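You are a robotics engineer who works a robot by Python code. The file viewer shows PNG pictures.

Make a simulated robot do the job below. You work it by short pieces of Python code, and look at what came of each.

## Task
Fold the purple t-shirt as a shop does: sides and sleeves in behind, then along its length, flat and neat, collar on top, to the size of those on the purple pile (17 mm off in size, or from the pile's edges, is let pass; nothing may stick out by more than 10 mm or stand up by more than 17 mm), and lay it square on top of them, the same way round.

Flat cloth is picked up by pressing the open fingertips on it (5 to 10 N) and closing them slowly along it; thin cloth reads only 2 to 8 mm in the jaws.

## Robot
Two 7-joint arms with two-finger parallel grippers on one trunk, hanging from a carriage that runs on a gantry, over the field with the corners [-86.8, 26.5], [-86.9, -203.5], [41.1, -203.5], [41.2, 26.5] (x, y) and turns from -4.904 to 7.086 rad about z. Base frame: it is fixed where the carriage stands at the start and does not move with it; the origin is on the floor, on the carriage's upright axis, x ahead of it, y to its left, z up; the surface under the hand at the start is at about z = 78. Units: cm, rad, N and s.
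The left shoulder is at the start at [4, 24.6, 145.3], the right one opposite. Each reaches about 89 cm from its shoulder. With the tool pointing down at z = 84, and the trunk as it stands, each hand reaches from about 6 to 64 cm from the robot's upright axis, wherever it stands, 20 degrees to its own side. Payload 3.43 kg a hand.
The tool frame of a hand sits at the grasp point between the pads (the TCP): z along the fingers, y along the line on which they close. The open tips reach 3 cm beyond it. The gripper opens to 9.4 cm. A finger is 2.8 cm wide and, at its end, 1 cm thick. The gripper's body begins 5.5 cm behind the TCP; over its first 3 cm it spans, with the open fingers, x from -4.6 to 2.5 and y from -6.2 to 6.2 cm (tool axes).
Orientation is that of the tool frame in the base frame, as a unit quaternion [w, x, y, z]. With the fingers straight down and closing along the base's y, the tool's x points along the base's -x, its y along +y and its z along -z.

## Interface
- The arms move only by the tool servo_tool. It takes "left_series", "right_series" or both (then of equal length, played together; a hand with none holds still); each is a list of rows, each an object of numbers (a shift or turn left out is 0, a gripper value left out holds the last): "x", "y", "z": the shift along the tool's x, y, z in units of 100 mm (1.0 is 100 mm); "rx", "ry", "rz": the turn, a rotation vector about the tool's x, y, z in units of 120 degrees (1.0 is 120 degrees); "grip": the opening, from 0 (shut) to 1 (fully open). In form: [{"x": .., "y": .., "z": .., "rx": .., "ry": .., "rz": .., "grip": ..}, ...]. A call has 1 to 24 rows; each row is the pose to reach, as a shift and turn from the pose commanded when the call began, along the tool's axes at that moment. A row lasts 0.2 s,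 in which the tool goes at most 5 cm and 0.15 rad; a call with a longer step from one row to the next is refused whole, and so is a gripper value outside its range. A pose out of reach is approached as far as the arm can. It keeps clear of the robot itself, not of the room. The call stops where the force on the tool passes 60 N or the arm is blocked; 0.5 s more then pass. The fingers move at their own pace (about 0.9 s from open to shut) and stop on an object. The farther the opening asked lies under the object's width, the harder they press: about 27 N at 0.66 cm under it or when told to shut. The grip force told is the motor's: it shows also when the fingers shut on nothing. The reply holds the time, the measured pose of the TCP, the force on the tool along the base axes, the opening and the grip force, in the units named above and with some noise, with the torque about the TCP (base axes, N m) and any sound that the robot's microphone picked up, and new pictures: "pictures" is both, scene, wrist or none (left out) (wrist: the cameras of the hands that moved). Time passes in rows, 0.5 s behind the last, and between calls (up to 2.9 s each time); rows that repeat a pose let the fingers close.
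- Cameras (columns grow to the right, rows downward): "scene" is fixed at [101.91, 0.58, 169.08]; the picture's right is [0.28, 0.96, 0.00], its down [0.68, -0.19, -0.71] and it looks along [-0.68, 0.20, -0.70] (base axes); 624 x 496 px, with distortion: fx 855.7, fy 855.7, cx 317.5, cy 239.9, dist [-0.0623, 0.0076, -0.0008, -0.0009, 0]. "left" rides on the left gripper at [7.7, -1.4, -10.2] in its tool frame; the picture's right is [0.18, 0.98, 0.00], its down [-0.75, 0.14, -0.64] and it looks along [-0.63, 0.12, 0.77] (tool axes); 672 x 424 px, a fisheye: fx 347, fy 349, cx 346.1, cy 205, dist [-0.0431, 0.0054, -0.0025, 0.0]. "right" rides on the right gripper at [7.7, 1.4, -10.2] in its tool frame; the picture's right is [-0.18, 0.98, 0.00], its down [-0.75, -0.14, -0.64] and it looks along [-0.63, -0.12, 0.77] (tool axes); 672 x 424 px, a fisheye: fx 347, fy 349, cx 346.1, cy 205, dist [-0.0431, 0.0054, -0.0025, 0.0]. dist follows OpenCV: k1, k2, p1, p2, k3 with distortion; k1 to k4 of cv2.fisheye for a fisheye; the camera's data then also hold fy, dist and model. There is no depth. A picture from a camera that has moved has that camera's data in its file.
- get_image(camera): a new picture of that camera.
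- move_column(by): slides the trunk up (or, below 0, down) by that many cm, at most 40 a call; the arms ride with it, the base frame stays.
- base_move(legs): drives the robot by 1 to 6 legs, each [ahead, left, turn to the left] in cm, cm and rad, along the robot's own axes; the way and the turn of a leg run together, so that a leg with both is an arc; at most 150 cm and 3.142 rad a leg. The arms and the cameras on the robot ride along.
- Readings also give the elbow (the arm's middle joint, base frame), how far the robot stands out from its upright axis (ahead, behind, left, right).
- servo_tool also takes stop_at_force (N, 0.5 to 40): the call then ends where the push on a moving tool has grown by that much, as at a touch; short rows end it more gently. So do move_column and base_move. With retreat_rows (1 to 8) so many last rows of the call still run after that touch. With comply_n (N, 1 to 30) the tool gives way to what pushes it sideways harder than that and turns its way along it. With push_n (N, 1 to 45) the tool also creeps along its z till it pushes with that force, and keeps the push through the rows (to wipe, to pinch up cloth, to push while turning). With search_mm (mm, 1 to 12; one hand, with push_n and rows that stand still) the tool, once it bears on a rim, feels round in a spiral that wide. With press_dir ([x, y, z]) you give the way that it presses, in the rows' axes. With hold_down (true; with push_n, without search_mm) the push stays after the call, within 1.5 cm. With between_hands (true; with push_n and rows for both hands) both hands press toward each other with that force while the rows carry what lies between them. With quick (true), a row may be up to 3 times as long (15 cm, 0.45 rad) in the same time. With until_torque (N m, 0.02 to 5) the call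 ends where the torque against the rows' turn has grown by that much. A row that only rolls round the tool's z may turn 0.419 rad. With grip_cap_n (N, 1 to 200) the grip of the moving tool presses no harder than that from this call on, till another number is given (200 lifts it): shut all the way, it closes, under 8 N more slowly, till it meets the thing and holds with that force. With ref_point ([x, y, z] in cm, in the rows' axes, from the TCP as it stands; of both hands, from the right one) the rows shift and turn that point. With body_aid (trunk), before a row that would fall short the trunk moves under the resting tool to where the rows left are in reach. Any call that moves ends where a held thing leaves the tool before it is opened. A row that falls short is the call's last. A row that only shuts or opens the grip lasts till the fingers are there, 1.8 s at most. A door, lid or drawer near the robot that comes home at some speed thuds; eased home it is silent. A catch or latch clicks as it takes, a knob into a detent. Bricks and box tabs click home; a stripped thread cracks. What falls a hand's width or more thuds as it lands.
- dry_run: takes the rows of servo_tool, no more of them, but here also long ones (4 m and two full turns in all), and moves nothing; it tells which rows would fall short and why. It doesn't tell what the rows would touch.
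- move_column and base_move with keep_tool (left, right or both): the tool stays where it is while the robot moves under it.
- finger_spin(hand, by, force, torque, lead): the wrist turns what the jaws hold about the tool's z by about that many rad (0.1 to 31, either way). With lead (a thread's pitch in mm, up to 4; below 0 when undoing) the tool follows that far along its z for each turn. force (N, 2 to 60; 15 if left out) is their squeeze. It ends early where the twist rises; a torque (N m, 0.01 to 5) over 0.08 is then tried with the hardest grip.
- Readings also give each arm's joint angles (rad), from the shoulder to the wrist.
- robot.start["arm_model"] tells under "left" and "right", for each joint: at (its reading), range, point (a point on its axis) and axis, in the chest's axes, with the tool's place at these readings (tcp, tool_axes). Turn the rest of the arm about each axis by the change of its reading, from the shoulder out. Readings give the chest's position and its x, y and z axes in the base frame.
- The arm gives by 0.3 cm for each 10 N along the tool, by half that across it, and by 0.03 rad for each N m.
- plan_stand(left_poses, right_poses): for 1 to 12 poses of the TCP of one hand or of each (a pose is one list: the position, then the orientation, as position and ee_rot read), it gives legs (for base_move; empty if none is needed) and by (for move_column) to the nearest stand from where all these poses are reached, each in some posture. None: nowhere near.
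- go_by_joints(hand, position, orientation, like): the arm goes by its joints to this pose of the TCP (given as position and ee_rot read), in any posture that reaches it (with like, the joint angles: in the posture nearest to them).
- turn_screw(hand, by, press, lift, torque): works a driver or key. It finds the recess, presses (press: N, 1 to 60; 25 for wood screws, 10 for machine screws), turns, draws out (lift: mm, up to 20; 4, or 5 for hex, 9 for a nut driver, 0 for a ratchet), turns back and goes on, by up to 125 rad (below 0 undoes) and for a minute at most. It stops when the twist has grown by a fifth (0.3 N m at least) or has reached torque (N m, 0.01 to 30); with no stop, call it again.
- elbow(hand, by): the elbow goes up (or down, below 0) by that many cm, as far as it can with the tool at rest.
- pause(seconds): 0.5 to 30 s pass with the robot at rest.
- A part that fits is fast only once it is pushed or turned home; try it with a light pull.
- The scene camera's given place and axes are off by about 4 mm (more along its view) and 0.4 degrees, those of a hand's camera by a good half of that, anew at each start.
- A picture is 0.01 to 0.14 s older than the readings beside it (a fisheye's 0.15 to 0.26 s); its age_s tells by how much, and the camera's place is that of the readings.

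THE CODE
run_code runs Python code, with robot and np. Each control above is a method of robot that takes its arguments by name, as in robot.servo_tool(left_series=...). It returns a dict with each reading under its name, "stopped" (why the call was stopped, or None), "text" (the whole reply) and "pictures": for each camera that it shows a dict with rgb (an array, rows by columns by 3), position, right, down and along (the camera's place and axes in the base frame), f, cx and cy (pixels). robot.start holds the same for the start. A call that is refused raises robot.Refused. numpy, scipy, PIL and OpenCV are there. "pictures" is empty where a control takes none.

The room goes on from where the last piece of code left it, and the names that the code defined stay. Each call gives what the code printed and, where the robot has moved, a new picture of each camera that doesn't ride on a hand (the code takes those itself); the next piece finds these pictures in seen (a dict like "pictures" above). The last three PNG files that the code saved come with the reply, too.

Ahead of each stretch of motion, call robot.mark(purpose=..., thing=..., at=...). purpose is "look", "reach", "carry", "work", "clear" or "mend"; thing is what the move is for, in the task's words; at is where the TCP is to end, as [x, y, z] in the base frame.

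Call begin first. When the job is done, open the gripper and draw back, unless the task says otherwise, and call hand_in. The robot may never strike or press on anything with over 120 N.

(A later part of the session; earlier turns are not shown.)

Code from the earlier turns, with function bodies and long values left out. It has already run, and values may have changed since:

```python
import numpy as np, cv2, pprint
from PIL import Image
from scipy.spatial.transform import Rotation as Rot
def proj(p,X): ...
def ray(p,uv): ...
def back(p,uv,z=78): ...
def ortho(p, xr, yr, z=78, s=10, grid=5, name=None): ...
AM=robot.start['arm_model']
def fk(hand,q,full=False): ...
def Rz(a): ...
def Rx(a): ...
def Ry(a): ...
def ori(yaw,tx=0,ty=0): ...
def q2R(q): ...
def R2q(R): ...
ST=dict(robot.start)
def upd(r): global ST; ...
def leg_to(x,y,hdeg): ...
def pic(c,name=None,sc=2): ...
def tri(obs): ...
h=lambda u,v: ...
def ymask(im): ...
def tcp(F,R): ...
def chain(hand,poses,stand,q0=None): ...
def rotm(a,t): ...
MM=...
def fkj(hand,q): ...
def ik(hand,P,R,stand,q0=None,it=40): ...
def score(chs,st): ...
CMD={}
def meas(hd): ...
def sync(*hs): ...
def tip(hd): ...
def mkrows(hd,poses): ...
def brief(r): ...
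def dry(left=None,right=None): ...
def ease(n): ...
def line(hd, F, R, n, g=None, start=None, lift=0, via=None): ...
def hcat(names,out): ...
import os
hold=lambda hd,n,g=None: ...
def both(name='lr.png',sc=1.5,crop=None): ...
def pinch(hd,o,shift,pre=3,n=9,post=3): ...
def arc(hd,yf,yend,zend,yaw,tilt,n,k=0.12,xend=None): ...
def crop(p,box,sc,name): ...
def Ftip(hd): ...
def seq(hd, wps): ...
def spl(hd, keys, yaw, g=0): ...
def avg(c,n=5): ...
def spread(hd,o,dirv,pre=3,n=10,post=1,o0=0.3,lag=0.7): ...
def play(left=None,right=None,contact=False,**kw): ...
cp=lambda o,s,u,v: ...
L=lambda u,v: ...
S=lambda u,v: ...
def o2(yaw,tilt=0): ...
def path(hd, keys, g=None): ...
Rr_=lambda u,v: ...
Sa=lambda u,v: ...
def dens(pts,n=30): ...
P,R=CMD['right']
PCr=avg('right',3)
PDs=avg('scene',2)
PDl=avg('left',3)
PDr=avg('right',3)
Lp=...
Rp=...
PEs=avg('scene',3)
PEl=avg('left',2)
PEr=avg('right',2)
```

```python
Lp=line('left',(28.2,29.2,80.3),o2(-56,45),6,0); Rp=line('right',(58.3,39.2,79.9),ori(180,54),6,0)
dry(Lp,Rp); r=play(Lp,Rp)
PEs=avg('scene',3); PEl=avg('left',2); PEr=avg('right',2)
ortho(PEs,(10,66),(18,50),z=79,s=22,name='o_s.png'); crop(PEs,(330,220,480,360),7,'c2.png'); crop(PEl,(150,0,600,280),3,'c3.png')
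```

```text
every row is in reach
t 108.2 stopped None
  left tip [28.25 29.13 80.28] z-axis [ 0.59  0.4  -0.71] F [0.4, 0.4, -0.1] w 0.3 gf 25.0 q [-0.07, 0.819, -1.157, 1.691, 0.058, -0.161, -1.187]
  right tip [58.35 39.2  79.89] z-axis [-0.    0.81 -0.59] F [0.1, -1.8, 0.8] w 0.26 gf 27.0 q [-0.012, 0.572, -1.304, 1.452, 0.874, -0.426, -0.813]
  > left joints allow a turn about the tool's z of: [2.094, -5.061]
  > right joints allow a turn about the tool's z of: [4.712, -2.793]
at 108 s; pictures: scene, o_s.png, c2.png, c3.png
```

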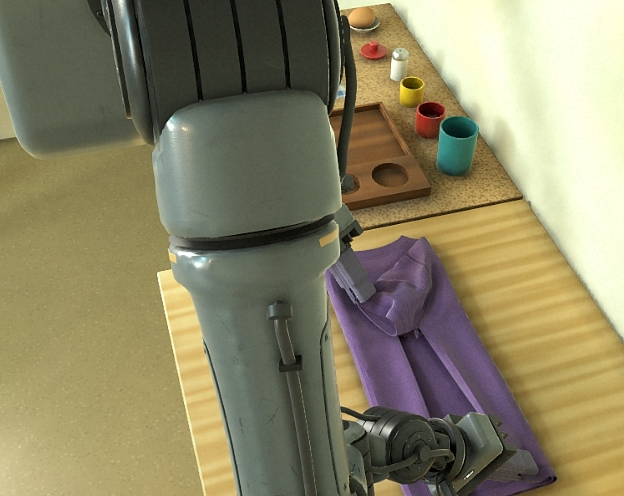

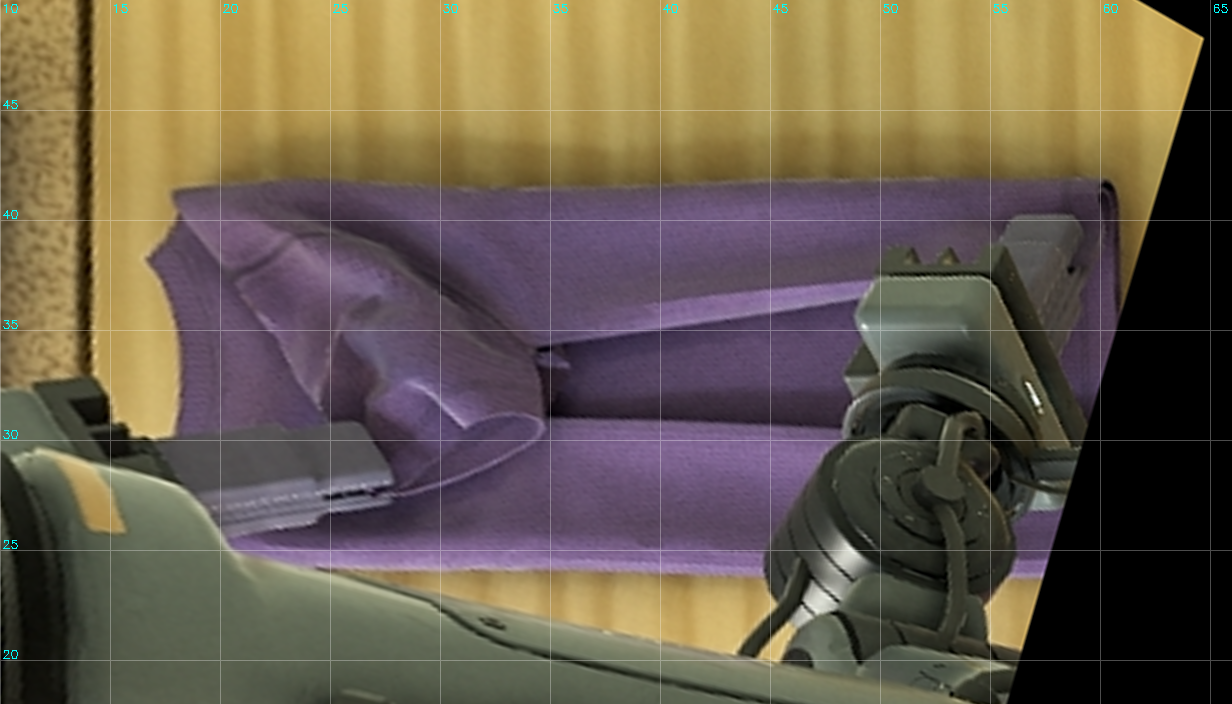

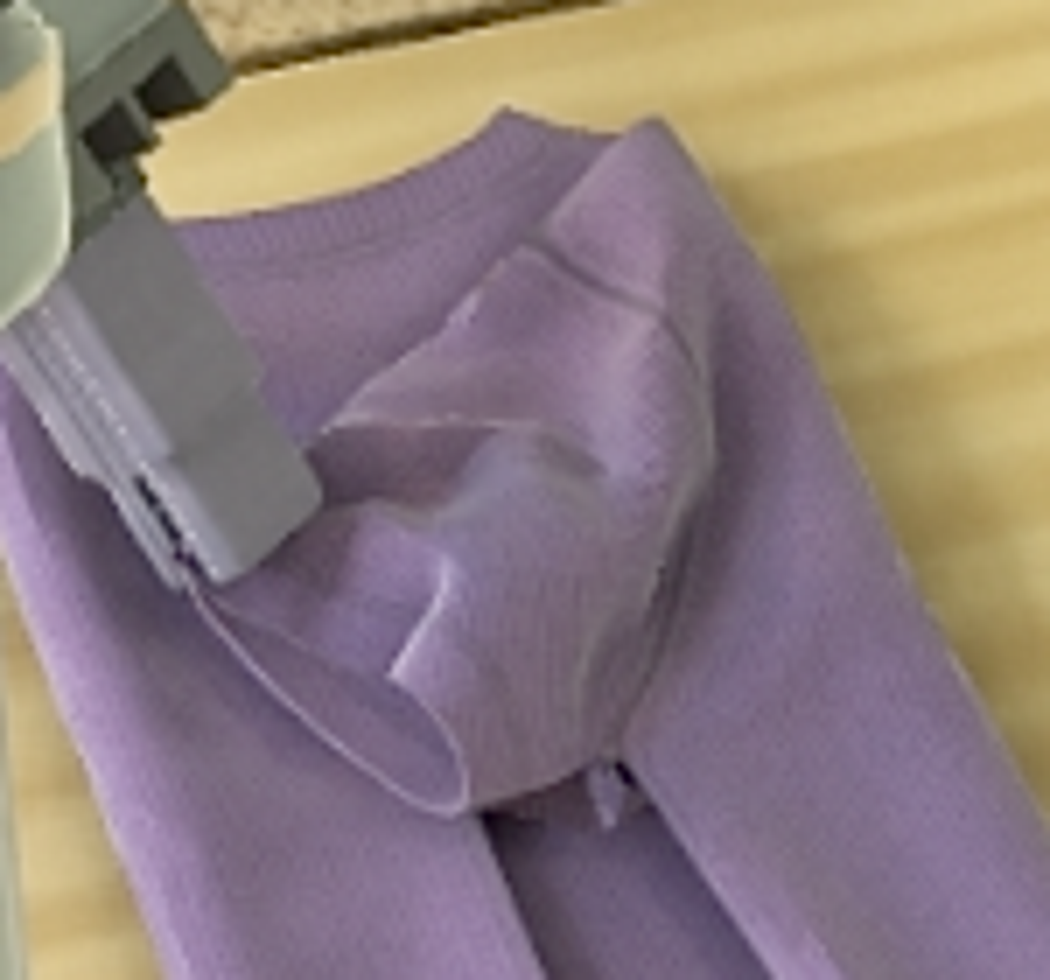

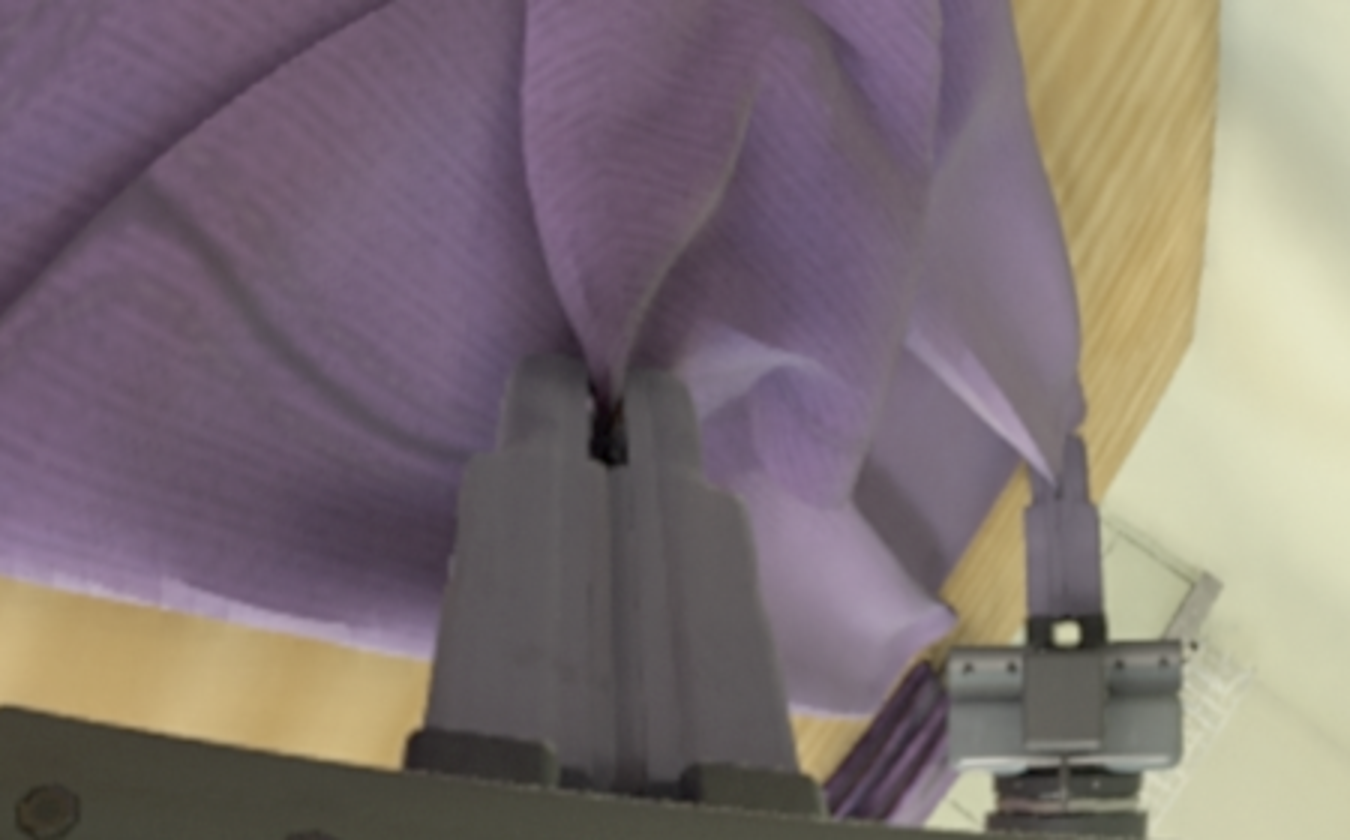

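```python
robot.mark(purpose='clear',thing='purple t-shirt, far flap',at=[25,29,90])
Lp=path('left',[(3,(28.35,29.2,80.7),o2(-56,43)),(8,(27.2,28.3,80.2),o2(-56,12)),(11,(26.5,27.9,79.6),o2(-56,0)),(13,(26.3,27.8,81),o2(-54,0)),(20,(26,31,87),o2(-10,0))],g=1.6)
Rp=path('right',[(3,(58.35,39.4,80.3),ori(180,50)),(8,(58.3,38.0,79.9),ori(180,14)),(11,(58.3,36.9,79.25),ori(180,0)),(13,(58.2,36.7,80.7),ori(180,0)),(20,(56,35,87),ori(180,0))],g=1.6)
dry(Lp,Rp); r=play(Lp,Rp)
PEs=avg('scene',3); PEl=avg('left',2); PEr=avg('right',2)
crop(PEr,(150,0,600,280),3,'c1.png'); crop(PEs,(300,220,480,380),6,'c2.png'); crop(PEl,(150,0,600,280),3,'c3.png')
```

```text
every row is in reach
t 112.7 stopped None
  left tip [26.02 30.95 87.04] z-axis [-0. -0. -1.] F [1.6, -0.3, -0.4] w 1.59 gf 0.1 q [-0.253, -0.003, -0.105, 1.827, -1.354, -1.604, -0.279]
  right tip [56.04 35.02 86.98] z-axis [ 0.    0.01 -1.  ] F [-0.3, -0.8, -1.1] w 1.56 gf 0.1 q [-0.147, -0.045, 0.03, 1.731, -1.415, -1.611, -0.202]
  > left joints allow a turn about the tool's z of: [2.793, -5.411]
  > right joints allow a turn about the tool's z of: [5.411, -2.793]
at 113 s; pictures: scene, c1.png, c2.png, c3.png
```

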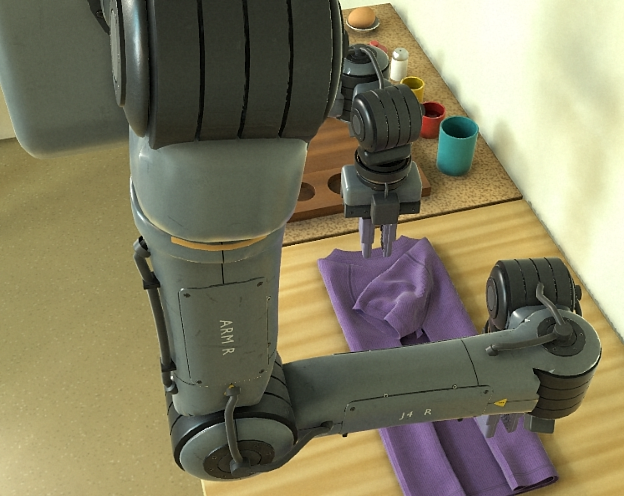

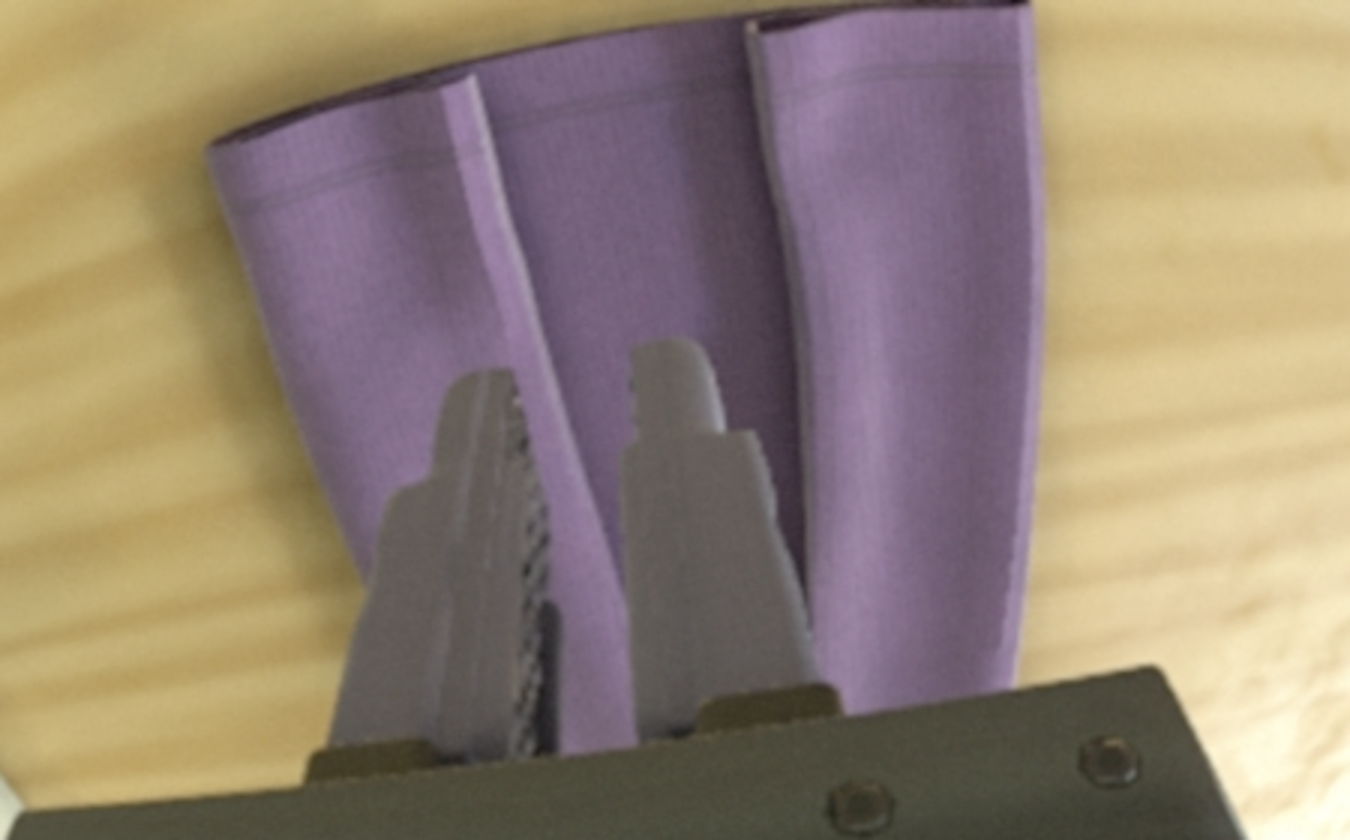

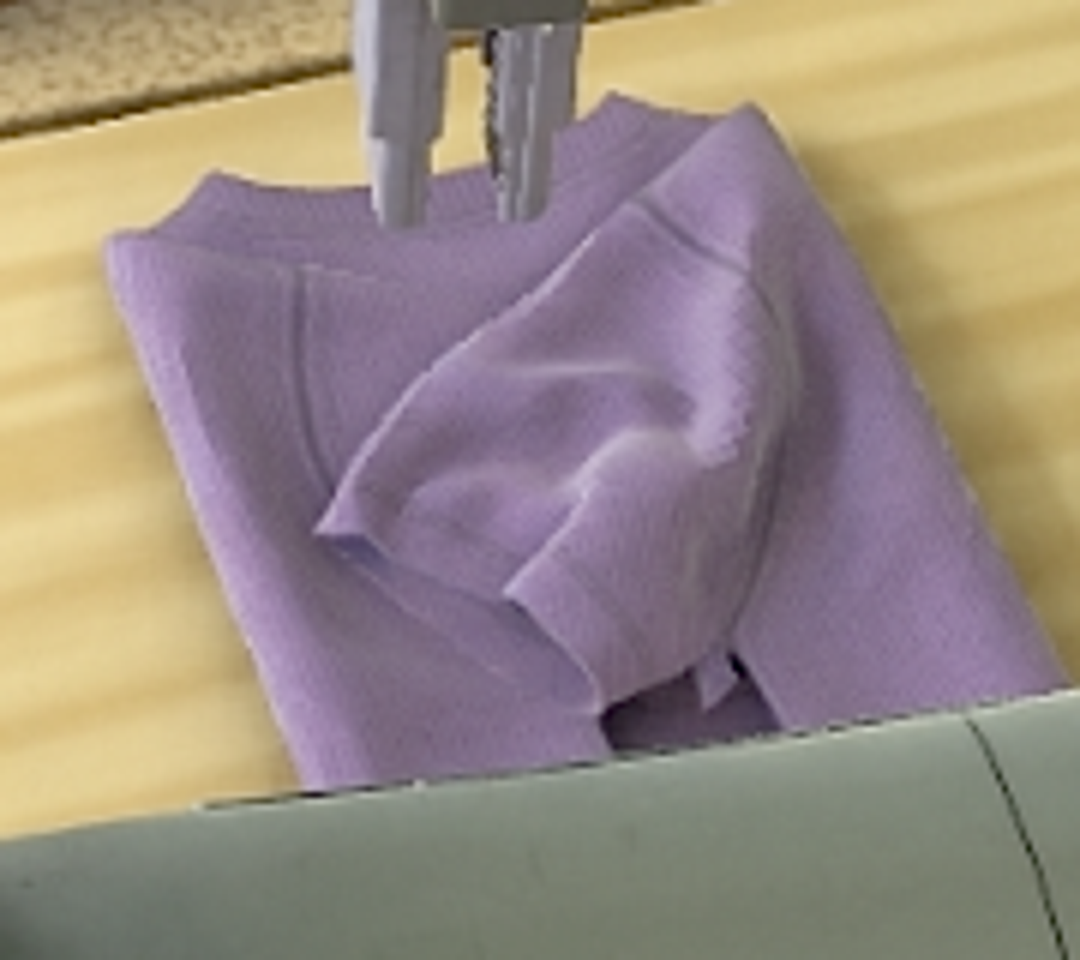

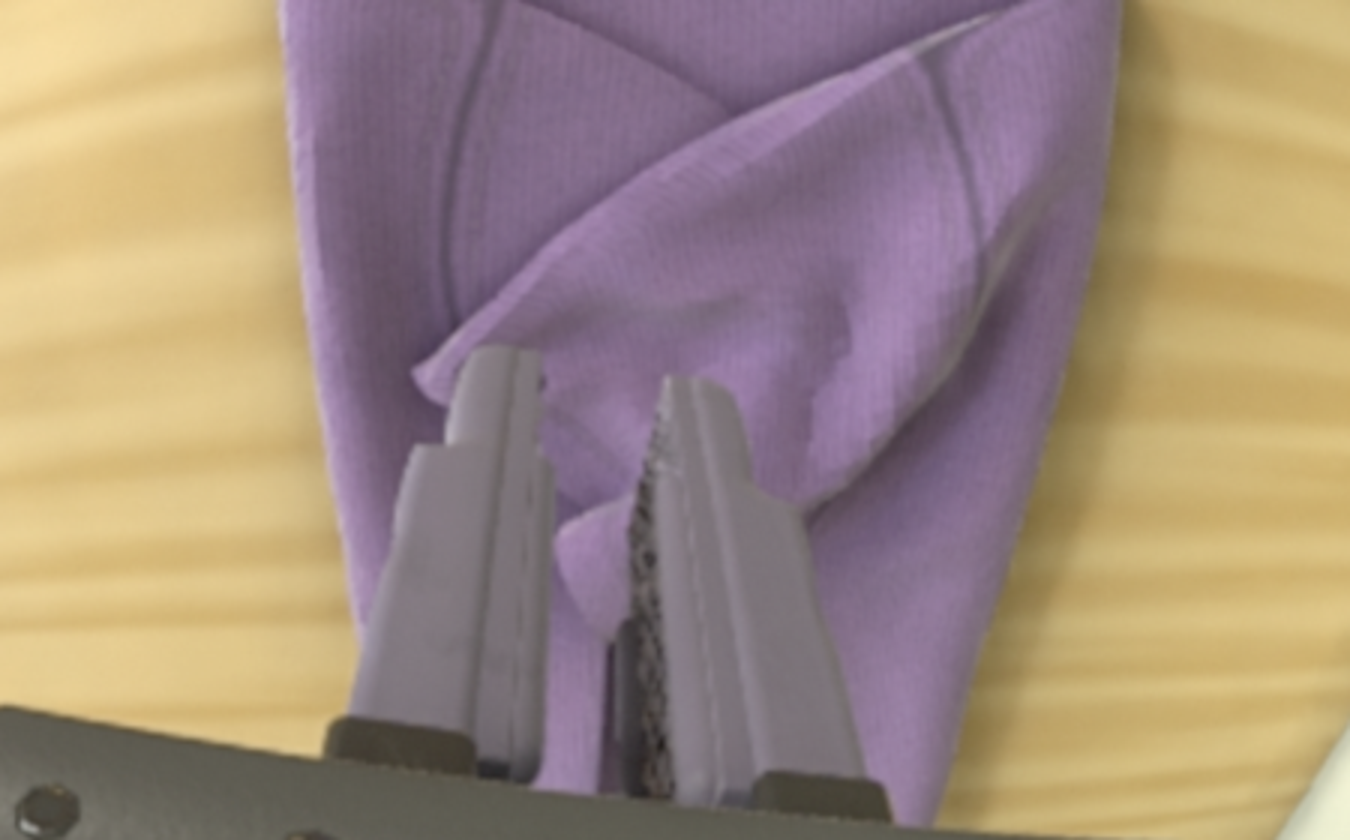

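```python
L=lambda u,v:(PEl,cp((150,0),3,u,v)); S=lambda u,v:(PEs,cp((300,220),6,u,v))
print('tip',tri([L(415,375),S(318,530)])); print('shoulder',tri([L(925,55),S(635,200)])); print('armhole crest',tri([L(980,280),S(748,272)]))
print('opening crest',tri([L(557,535),S(507,595)])); print('dimple',tri([L(840,330),S(695,420)]))
ortho(PEl,(16,42),(20,46),z=80.5,s=26,grid=2,name='a.png'); ortho(PEs,(16,42),(20,46),z=80.5,s=26,grid=2,name='b.png'); hcat(['a.png','b.png'],'ab2.png'); os.remove('a.png'); os.remove('b.png')
```

```text
tip (array([28.63, 26.82, 79.15]), array([0.17, 0.17]))
shoulder (array([20.82, 37.45, 79.51]), array([0.19, 0.19]))
armhole crest (array([25.18, 38.65, 81.06]), array([0.26, 0.26]))
opening crest (array([32.42, 30.05, 80.13]), array([0.16, 0.16]))
dimple (array([27.52, 36.51, 78.86]), array([0.14, 0.14]))
at 113 s; pictures: ab2.png
```

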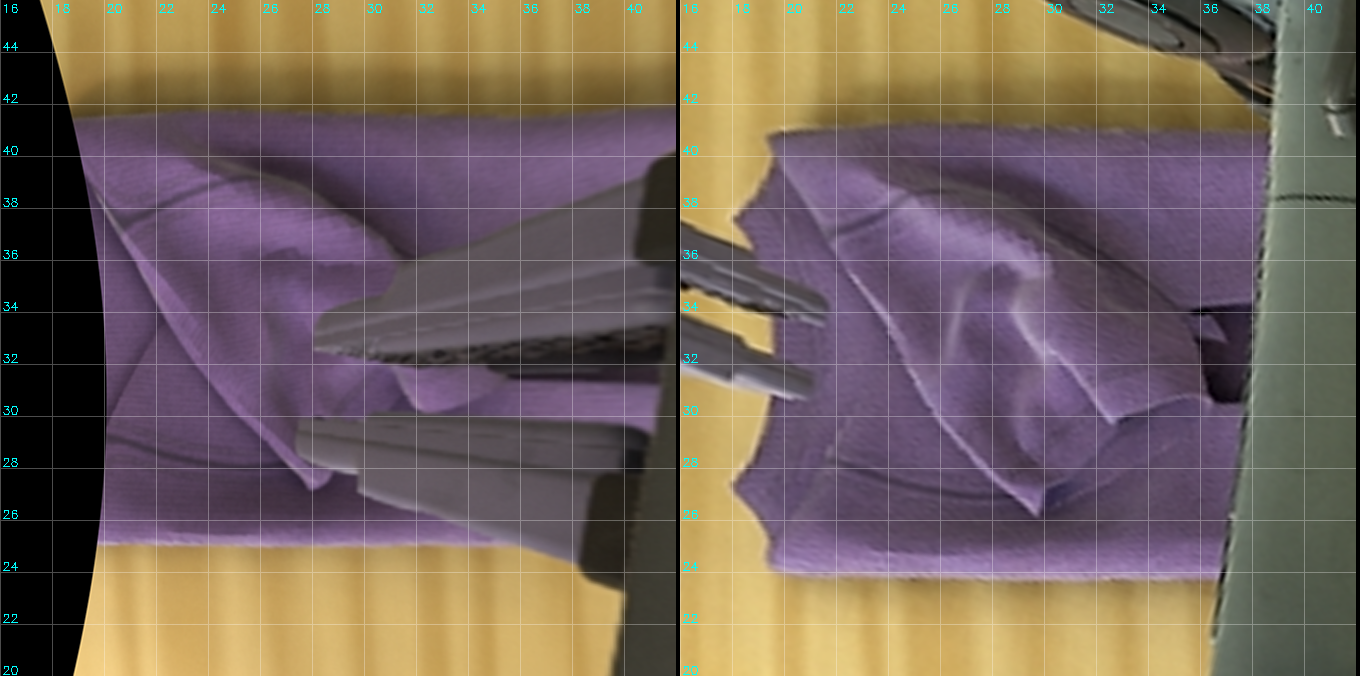

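```python
robot.mark(purpose='work',thing='purple t-shirt, pat the far sleeve flat',at=[31.6,33.2,82.3])
Lp=path('left',[(6,(25.8,37.6,83),o2(35)),(9,(25.8,37.9,80),o2(50)),(11,(25.8,37.9,79.2),o2(52)),(12,(25.8,37.9,79.2),o2(52)),(15,(28.5,35.7,83),o2(50)),(18,(31.4,33.3,80.5),o2(48)),(20,(31.4,33.3,79.3),o2(48)),(21,(31.4,33.3,79.3),o2(48)),(24,(30.5,33.3,83),o2(42))],g=3.6)
dry(Lp); r=play(Lp)
PEs=avg('scene',3); PEl=avg('left',2)
crop(PEs,(300,220,480,380),6,'c2.png'); crop(PEl,(150,0,600,280),3,'c3.png')
```

```text
every row is in reach
t 118.0 stopped None
  left tip [30.5  33.39 83.03] z-axis [ 0.01  0.   -1.  ] F [0.9, -0.2, -2.0] w 3.6 gf 0.0 q [-0.159, 0.154, -0.454, 1.689, -0.62, -1.452, 0.276]
  right tip [56.   34.99 86.98] z-axis [ 0.    0.01 -1.  ] F [0.6, -0.2, -0.5] w 1.56 gf 0.1 q [-0.147, -0.049, 0.033, 1.733, -1.417, -1.613, -0.204]
  > left joints allow a turn about the tool's z of: [5.236, -4.014]
at 118 s; pictures: scene, c2.png, c3.png
```

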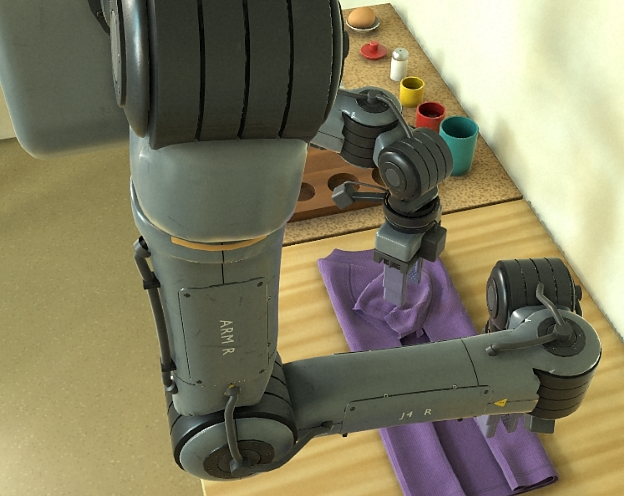

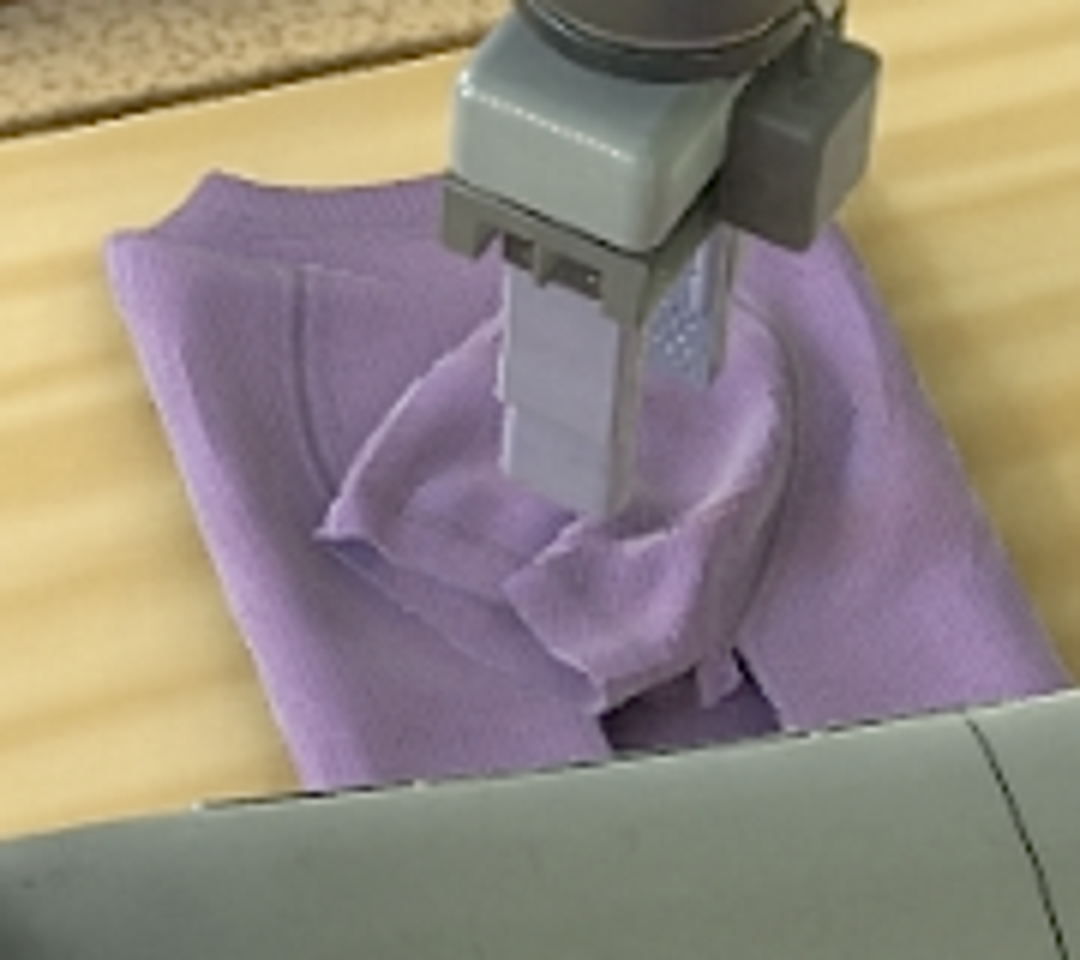

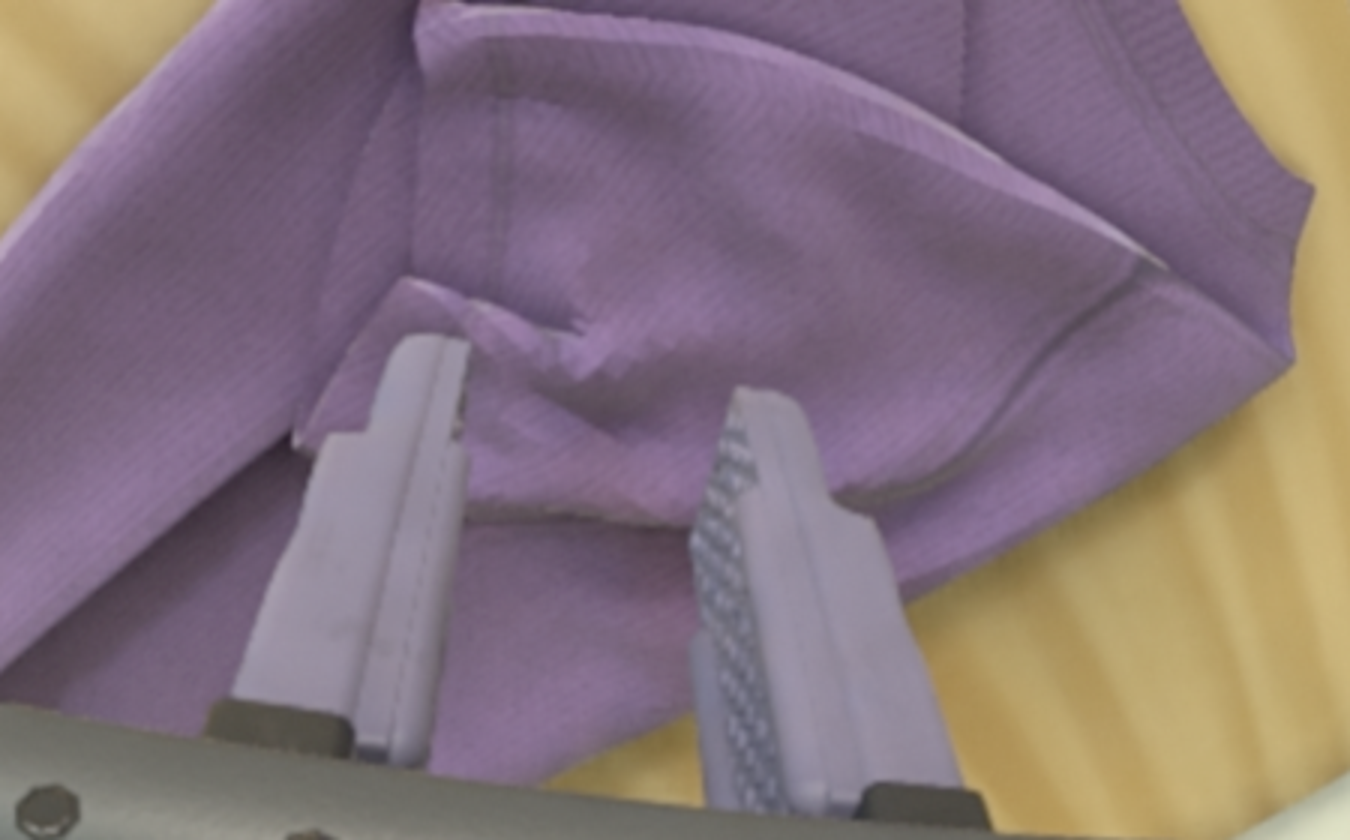

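```python
def fixs(p):
    q=dict(p); q['position']=p['position']+np.array([0,0.42,0]); return q
from scipy.ndimage import gaussian_filter as gf
def sweep(pa,pb,xr,yr,zs,s=8,win=0.8):
    sc=[]
    for z in zs:
        A=[np.log(ortho(p,xr,yr,z=z,s=s,grid=0).astype(float).mean(2)+5) for p in(pa,pb)]
        A=[gf(a,0.12*s)-gf(a,0.8*s) for a in A]
        w=win*s; sc.append(gf(A[0]*A[1],w)/np.sqrt(gf(A[0]**2,w)*gf(A[1]**2,w)+1e-9))
    sc=np.array(sc); return zs[sc.argmax(0)],sc.max(0)
def showz(Z,C,xr,yr,s,name,lo=78,hi=83,th=0.55,up=4):
    im=cv2.applyColorMap(np.clip((Z-lo)/(hi-lo)*255,0,255).astype(np.uint8),cv2.COLORMAP_TURBO)[...,::-1].copy(); im[C<th]=60
    im=cv2.resize(im,None,fx=up,fy=up,interpolation=cv2.INTER_NEAREST)
    for x in np.arange(np.ceil(xr[0]/2)*2+2,xr[1],2):
        for y in np.arange(np.ceil(yr[0]/2)*2+2,yr[1],2):
            i,j=int((yr[1]-y)*s),int((x-xr[0])*s)
            if C[i,j]>th: cv2.putText(im,f'{Z[i,j]:.1f}',(j*up-14,i*up+4),0,0.4,(255,255,255),1)
        cv2.putText(im,f'{x:g}',(int((x-xr[0])*s*up)-8,12),0,0.45,(255,255,0),1)
    for y in np.arange(np.ceil(yr[0]/2)*2+2,yr[1],2): cv2.putText(im,f'{y:g}',(2,int((yr[1]-y)*s*up)+4),0,0.45,(255,255,0),1)
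    Image.fromarray(im).save(name)
xr,yr=(14,40),(22,44)
PEs=avg('scene',6); PEl=avg('left',4)
Z,C=sweep(PEl,fixs(PEs),xr,yr,np.arange(78,82.6,0.1)); showz(Z,C,xr,yr,8,'z.png')
ortho(PEl,xr,yr,z=80,s=26,grid=2,name='a.png'); ortho(fixs(PEs),xr,yr,z=80,s=26,grid=2,name='b.png'); hcat(['a.png','b.png'],'ab2.png'); os.remove('a.png'); os.remove('b.png')
```

```text
at 118 s; pictures: z.png, ab2.png
```

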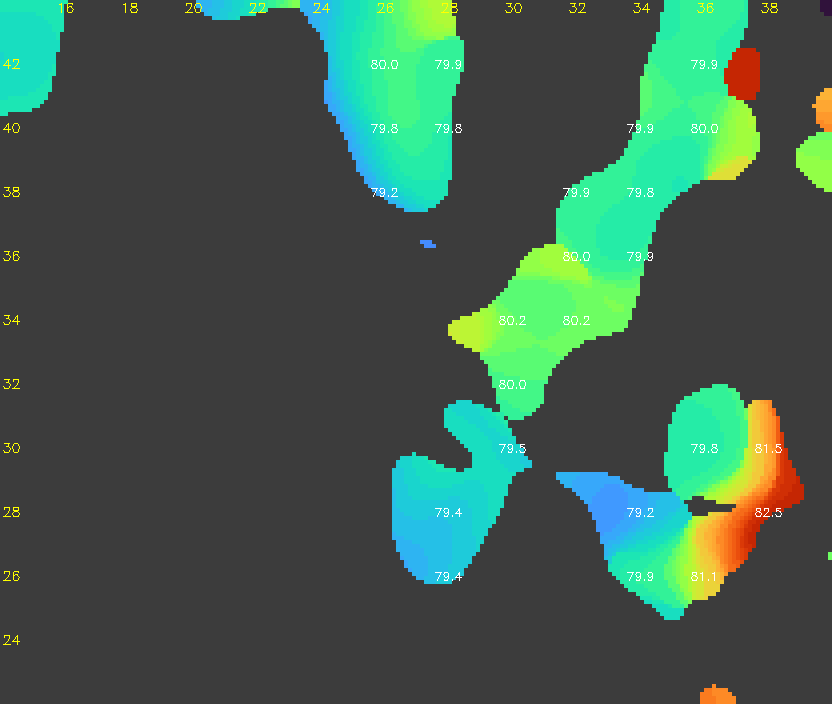

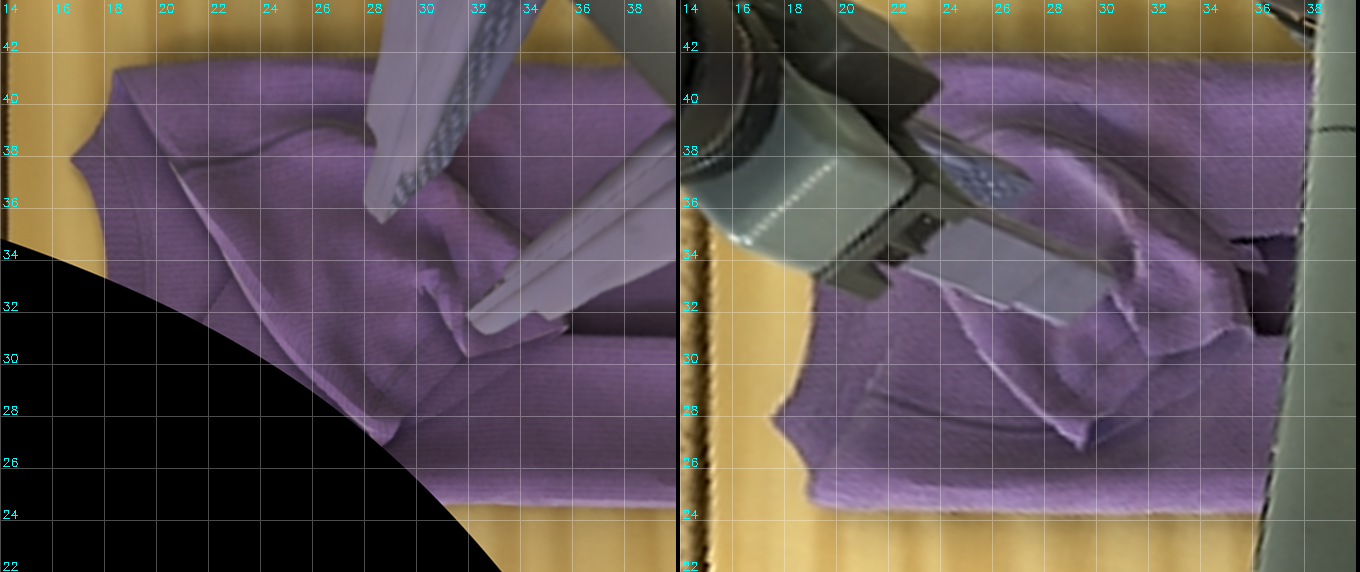

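```python
def ch(y,yaw,T): return [((19.4,y,84),ori(yaw)),((19.4,y,78.6),ori(yaw)),((28,y,89),ori(yaw,0,8)),((39,y,96),ori(yaw,0,18)),((49,y,89),ori(yaw,0,33)),((57.6,y,80.6),ori(yaw,0,T)),((63,y,80.5),ori(yaw,0,10))]
qL=np.array(ST['left_joint angles']); qR=np.array(ST['right_joint angles'])
def q0for(hd,yaw,hdg):
    q=np.array(AM[hd]['at']); 
    if hd=='left': q[6]=np.clip(q[6]+np.radians(yaw-hdg),-2.9,2.9)
    else: q[6]=np.clip(q[6]-np.radians(yaw-hdg),-2.9,2.9)
    return q
res=[]
for hdg in [0,20,40,60]:
  for x in [10,18,26,34,41]:
    for y in [4,11,18,24]:
      for zc in [146]:
        st=(x,y,hdg,zc); s=[]; ey=0
        for hd,yy,yaw in(('left',40.2,-90),('right',26.3,90)):
            o=chain(hd,ch(yy,yaw,42),st,q0for(hd,yaw,hdg)); s.append(min(m-e-a*.1 for e,a,m,q,p in o))
            if hd=='left': ey=max(p[:4,1].max() for e,a,m,q,p in o)
        res.append((min(s),st,np.array(s),round(ey,1)))
res.sort(key=lambda r:-r[0])
for r_ in res[:16]: print(r_[1:])
```

```text
((41, 24, 0, 146), array([0.04, 0.09]), np.float64(70.8))
((34, 24, 0, 146), array([-0.83,  0.03]), np.float64(70.9))
((34, 11, 40, 146), array([-2.14,  0.04]), np.float64(35.9))
((26, 24, 0, 146), array([-2.17, -0.08]), np.float64(68.6))
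((34, 24, 20, 146), array([-2.18,  0.08]), np.float64(64.9))
((26, 24, 20, 146), array([-2.2 , -0.04]), np.float64(61.7))
((26, 11, 20, 146), array([-2.32,  0.02]), np.float64(37.8))
((26, 18, 20, 146), array([-2.42,  0.03]), np.float64(58.6))
((34, 18, 40, 146), array([-2.44,  0.13]), np.float64(43.7))
((34, 18, 0, 146), array([-1.39, -2.44]), np.float64(70.6))
((34, 11, 20, 146), array([-2.52, -1.56]), np.float64(37.7))
((41, 18, 40, 146), array([-3.31,  0.07]), np.float64(47.9))
((41, 11, 20, 146), array([-4.42, -2.41]), np.float64(37.6))
((41, 24, 20, 146), array([-6.51,  0.16]), np.float64(67.1))
((34, 24, 40, 146), array([-6.58,  0.11]), np.float64(53.4))
((41, 11, 60, 146), array([-2.41, -7.5 ]), np.float64(33.6))
at 118 s; pictures: none, as the robot has not moved
```

```python
def ikbest(hd,F,R,st,n=6):
    best=None; lo,hi=MM[hd]['rg'].T; rng=np.random.default_rng(0)
    for k in range(n):
        q0=np.array(AM[hd]['at'])+(rng.normal(size=7)*[.4,.4,.6,.4,.6,.3,1.8] if k else 0)
        q,e,a,pts=ik(hd,tcp(F,R),R,st,np.clip(q0,lo+.1,hi-.1),it=60); m=np.min(np.minimum(q-lo,hi-q))-e-.1*a
        if best is None or m>best[0]: best=(m,q,pts)
    return best
for st in [(34,11,40,146),(34,18,40,146),(41,18,50,146),(26,18,20,146),(30,15,30,146),(41,10,70,146)]:
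    print(st)
    for hd,yy,yaw in(('left',40.2,-90),('right',26.3,90)):
        out=[]
        for F,R in [((19.4,yy,78.6),ori(yaw)),((39,yy,96),ori(yaw,0,10))]+[((57.6,yy,80.6),ori(yaw,0,T)) for T in (20,30,40)]:
            m,q,pts=ikbest(hd,F,R,st,4); out.append(f'{m:.2f}(ey {pts[3,1]:.0f} j5 {q[4]:.1f} j6 {q[5]:.1f} j7 {q[6]:.1f})')
        print('  ',hd,*out)
```

```text
(34, 11, 40, 146)
   left 0.26(ey 19 j5 -0.4 j6 -1.0 j7 -2.0) 0.10(ey 30 j5 0.0 j6 -1.9 j7 -1.9) 0.32(ey 36 j5 -0.2 j6 -1.7 j7 -1.5) 0.24(ey 36 j5 -0.2 j6 -1.7 j7 -1.6) -0.11(ey 36 j5 0.0 j6 -1.6 j7 -1.7)
   right 0.12(ey 3 j5 0.1 j6 -1.3 j7 0.7) 0.24(ey -9 j5 0.0 j6 -1.8 j7 0.2) 0.19(ey -1 j5 -0.5 j6 -1.5 j7 -0.2) 0.07(ey 3 j5 0.0 j6 -1.6 j7 -0.9) 0.03(ey 6 j5 0.2 j6 -1.7 j7 -1.1)
(34, 18, 40, 146)
   left 0.50(ey 50 j5 0.0 j6 -0.9 j7 -1.2) 0.11(ey 39 j5 -0.0 j6 -1.9 j7 -1.6) 0.28(ey 40 j5 -0.1 j6 -1.7 j7 -1.5) 0.19(ey 40 j5 -0.1 j6 -1.7 j7 -1.5) 0.02(ey 40 j5 -0.1 j6 -1.7 j7 -1.5)
   right 0.28(ey 5 j5 0.3 j6 -1.3 j7 0.6) 0.28(ey -9 j5 -0.1 j6 -1.7 j7 0.2) 0.19(ey 2 j5 -0.4 j6 -1.6 j7 -0.5) 0.11(ey 6 j5 0.4 j6 -1.7 j7 -1.3) 0.11(ey 8 j5 0.6 j6 -1.8 j7 -1.5)
(41, 18, 50, 146)
   left 0.47(ey 46 j5 -0.1 j6 -0.8 j7 -1.3) 0.16(ey 35 j5 -0.0 j6 -1.8 j7 -1.7) 0.32(ey 38 j5 -0.3 j6 -1.7 j7 -1.4) 0.22(ey 38 j5 -0.2 j6 -1.8 j7 -1.5) 0.13(ey 39 j5 -0.1 j6 -1.8 j7 -1.6)
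   right 0.06(ey 11 j5 0.2 j6 -1.2 j7 0.9) 0.32(ey -4 j5 -0.1 j6 -1.7 j7 0.6) 0.35(ey -2 j5 -1.0 j6 -1.3 j7 0.4) -0.03(ey 6 j5 -1.0 j6 -1.6 j7 -0.1) 0.02(ey 8 j5 0.8 j6 -1.7 j7 -1.7)
(26, 18, 20, 146)
   left 0.50(ey 59 j5 0.2 j6 -0.9 j7 -0.9) 0.11(ey 44 j5 0.0 j6 -1.9 j7 -1.5) 0.32(ey 42 j5 -0.3 j6 -1.7 j7 -1.3) 0.26(ey 42 j5 -0.3 j6 -1.7 j7 -1.3) 0.18(ey 42 j5 -0.1 j6 -1.7 j7 -1.5)
   right 0.47(ey -4 j5 0.2 j6 -1.3 j7 0.3) 0.16(ey -8 j5 0.0 j6 -1.8 j7 -0.3) 0.20(ey 5 j5 -0.6 j6 -1.6 j7 -0.5) 0.13(ey 7 j5 -0.6 j6 -1.7 j7 -0.6) 0.20(ey 8 j5 -1.0 j6 -1.6 j7 -0.2)
(30, 15, 30, 146)
   left 0.48(ey 54 j5 -0.0 j6 -0.9 j7 -1.0) 0.11(ey 38 j5 0.0 j6 -1.9 j7 -1.6) 0.32(ey 39 j5 -0.2 j6 -1.7 j7 -1.5) 0.25(ey 39 j5 -0.2 j6 -1.7 j7 -1.4) 0.12(ey 39 j5 -0.1 j6 -1.6 j7 -1.6)
   right 0.32(ey -1 j5 0.2 j6 -1.3 j7 0.5) 0.31(ey 16 j5 -1.1 j6 -0.4 j7 2.5) 0.20(ey 2 j5 -0.5 j6 -1.6 j7 -0.4) 0.11(ey 5 j5 0.0 j6 -1.7 j7 -1.0) 0.08(ey 8 j5 0.1 j6 -1.8 j7 -1.1)
(41, 10, 70, 146)
   left 0.60(ey 11 j5 -0.6 j6 -1.2 j7 -2.2) 0.06(ey 21 j5 -0.1 j6 -1.9 j7 -2.1) 0.14(ey 30 j5 -0.2 j6 -1.6 j7 -1.7) -4.80(ey 32 j5 -0.1 j6 -1.5 j7 -1.8) -9.37(ey 32 j5 -0.0 j6 -1.7 j7 -1.8)
   right -6.17(ey 13 j5 -0.0 j6 -1.2 j7 1.2) 0.32(ey -1 j5 0.1 j6 -1.7 j7 0.7) 0.38(ey -4 j5 -1.1 j6 -1.2 j7 0.7) 0.45(ey 1 j5 -1.0 j6 -0.5 j7 1.4) 0.48(ey 3 j5 -1.0 j6 -0.2 j7 1.4)
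at 118 s; pictures: none, as the robot has not moved
```

```python
def chA(y,yaw): return [((19.6,y,84),ori(yaw,0,-7)),((19.6,y,78.6),ori(yaw,0,-7)),((28,y,88),ori(yaw,0,-5)),((39,y,96),ori(yaw,0,0))]
def chB(y,yaw): return [((39,y,96),ori(yaw,0,0)),((49,y,89),ori(yaw,0,22)),((57.6,y,80.6),ori(yaw,0,42)),((63,y,80.5),ori(yaw,0,5))]
def ev(chf,st):
    s=[]
    for hd,yy,yaw in(('left',40.2,-90),('right',26.3,90)):
        o=chain(hd,chf(yy,yaw),st,q0for(hd,yaw,st[2])); s.append(min(m-e-a*.1 for e,a,m,q,p in o))
        if hd=='left': ey=max(p[:4,1].max() for e,a,m,q,p in o)
    return min(s),st,np.array(s),round(ey)
for chf,xs in((chA,[0,8,16,24]),(chB,[28,34,41])):
    res=[ev(chf,(x,y,hdg,146)) for hdg in(15,30,45) for x in xs for y in (6,12,18)]
    res=[r_ for r_ in res if r_[3]<=51]; res.sort(key=lambda r:-r[0])
    for r_ in res[:12]: print(r_[1:])
    print()
```

```text
((0, 6, 30, 146), array([0.25, 0.22]), 32)
((8, 18, 45, 146), array([0.21, 0.23]), 40)
((24, 18, 45, 146), array([0.2 , 0.25]), 38)
((0, 12, 15, 146), array([0.2 , 0.23]), 38)
((8, 6, 30, 146), array([0.2, 0.2]), 31)
((24, 12, 45, 146), array([0.19, 0.2 ]), 32)
((8, 12, 45, 146), array([0.22, 0.19]), 35)
((0, 12, 30, 146), array([0.24, 0.19]), 37)
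((0, 18, 15, 146), array([0.19, 0.2 ]), 44)
((16, 18, 30, 146), array([0.19, 0.2 ]), 43)
((16, 6, 15, 146), array([0.21, 0.19]), 31)
((16, 6, 30, 146), array([0.18, 0.19]), 29)

((34, 18, 30, 146), array([0.04, 0.1 ]), 46)
((34, 12, 30, 146), array([0.04, 0.02]), 38)
((41, 18, 45, 146), array([0.05, 0.02]), 39)
((28, 12, 15, 146), array([ 0.04, -0.01]), 39)
((34, 6, 30, 146), array([ 0.05, -0.53]), 34)
((41, 12, 30, 146), array([ 0.06, -0.78]), 39)
((34, 12, 15, 146), array([ 0.06, -1.54]), 41)
((41, 12, 45, 146), array([ 0.05, -2.14]), 36)
((28, 18, 30, 146), array([-2.45,  0.13]), 44)
((28, 12, 30, 146), array([-2.47,  0.06]), 38)
((28, 6, 30, 146), array([-2.92,  0.07]), 34)
((34, 12, 45, 146), array([-3.02,  0.05]), 36)
at 118 s; pictures: none, as the robot has not moved
```

```python
robot.mark(purpose='reach',thing='purple t-shirt, shoulders',at=[19.6,40.1,87])
r=upd(robot.base_move(legs=[leg_to(22,13,38)])); brief(r); print(r['robot x, y, heading'],r['chest position'],r['left_elbow']); sync()
PFs=avg('scene',4); ortho(fixs(PFs),(10,66),(18,50),z=78.6,s=22,name='o_s.png')
pl=lambda ch_:[(tcp(F,R),R,None) for F,R in ch_]
def inter(hd,F,R,n): return line(hd,F,R,n)
Lp=line('left',(19.6,40.1,84),ori(-90,0,-7),8); Rp=line('right',(19.6,26.4,84),ori(90,0,-7),8)
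dry(Lp+pl(chA(40.1,-90)[1:]+chB(40.1,-90)[1:]),Rp+pl(chA(26.4,90)[1:]+chB(26.4,90)[1:]))
print(Rot.from_matrix(CMD['left'][1].T@ori(-90)).as_rotvec(),Rot.from_matrix(CMD['right'][1].T@ori(90)).as_rotvec())
```

```text
t 120.7 stopped None
  left tip [39.93 39.26 83.01] z-axis [ 0.01 -0.   -1.  ] F [0.6, -0.3, 0.9] w 3.6 gf 0.1 q [-0.157, 0.154, -0.456, 1.688, -0.62, -1.452, 0.276]
  right tip [57.26 20.47 86.97] z-axis [ 0.  0. -1.] F [0.5, -0.3, -1.0] w 1.56 gf 0.0 q [-0.147, -0.047, 0.033, 1.733, -1.417, -1.613, -0.204]
[21.85, 13.09, 0.664] [21.87, 13.54, 145.32] [5.5, 36.8, 111.6]
left hand would fall short: row 13, 14 (row 13: joint 2, 3 at its end (1 is at the shoulder); short by 9.9 cm and 0.297 rad; the last pose is in reach with the trunk moved by -10.0 cm; with body_aid the robot looks for a place from which the rows are in reach)
right hand would fall short: row 11, 12, 13, 14 (row 11: the arm would meet the robot's body; short by 1.0 cm and 0.0 rad; another posture of the arm reaches the last pose; with body_aid the robot looks for a place from which the rows are in reach)
[0.   0.01 1.42] [-0.01  0.    0.68]
at 121 s; pictures: scene, o_s.png
```

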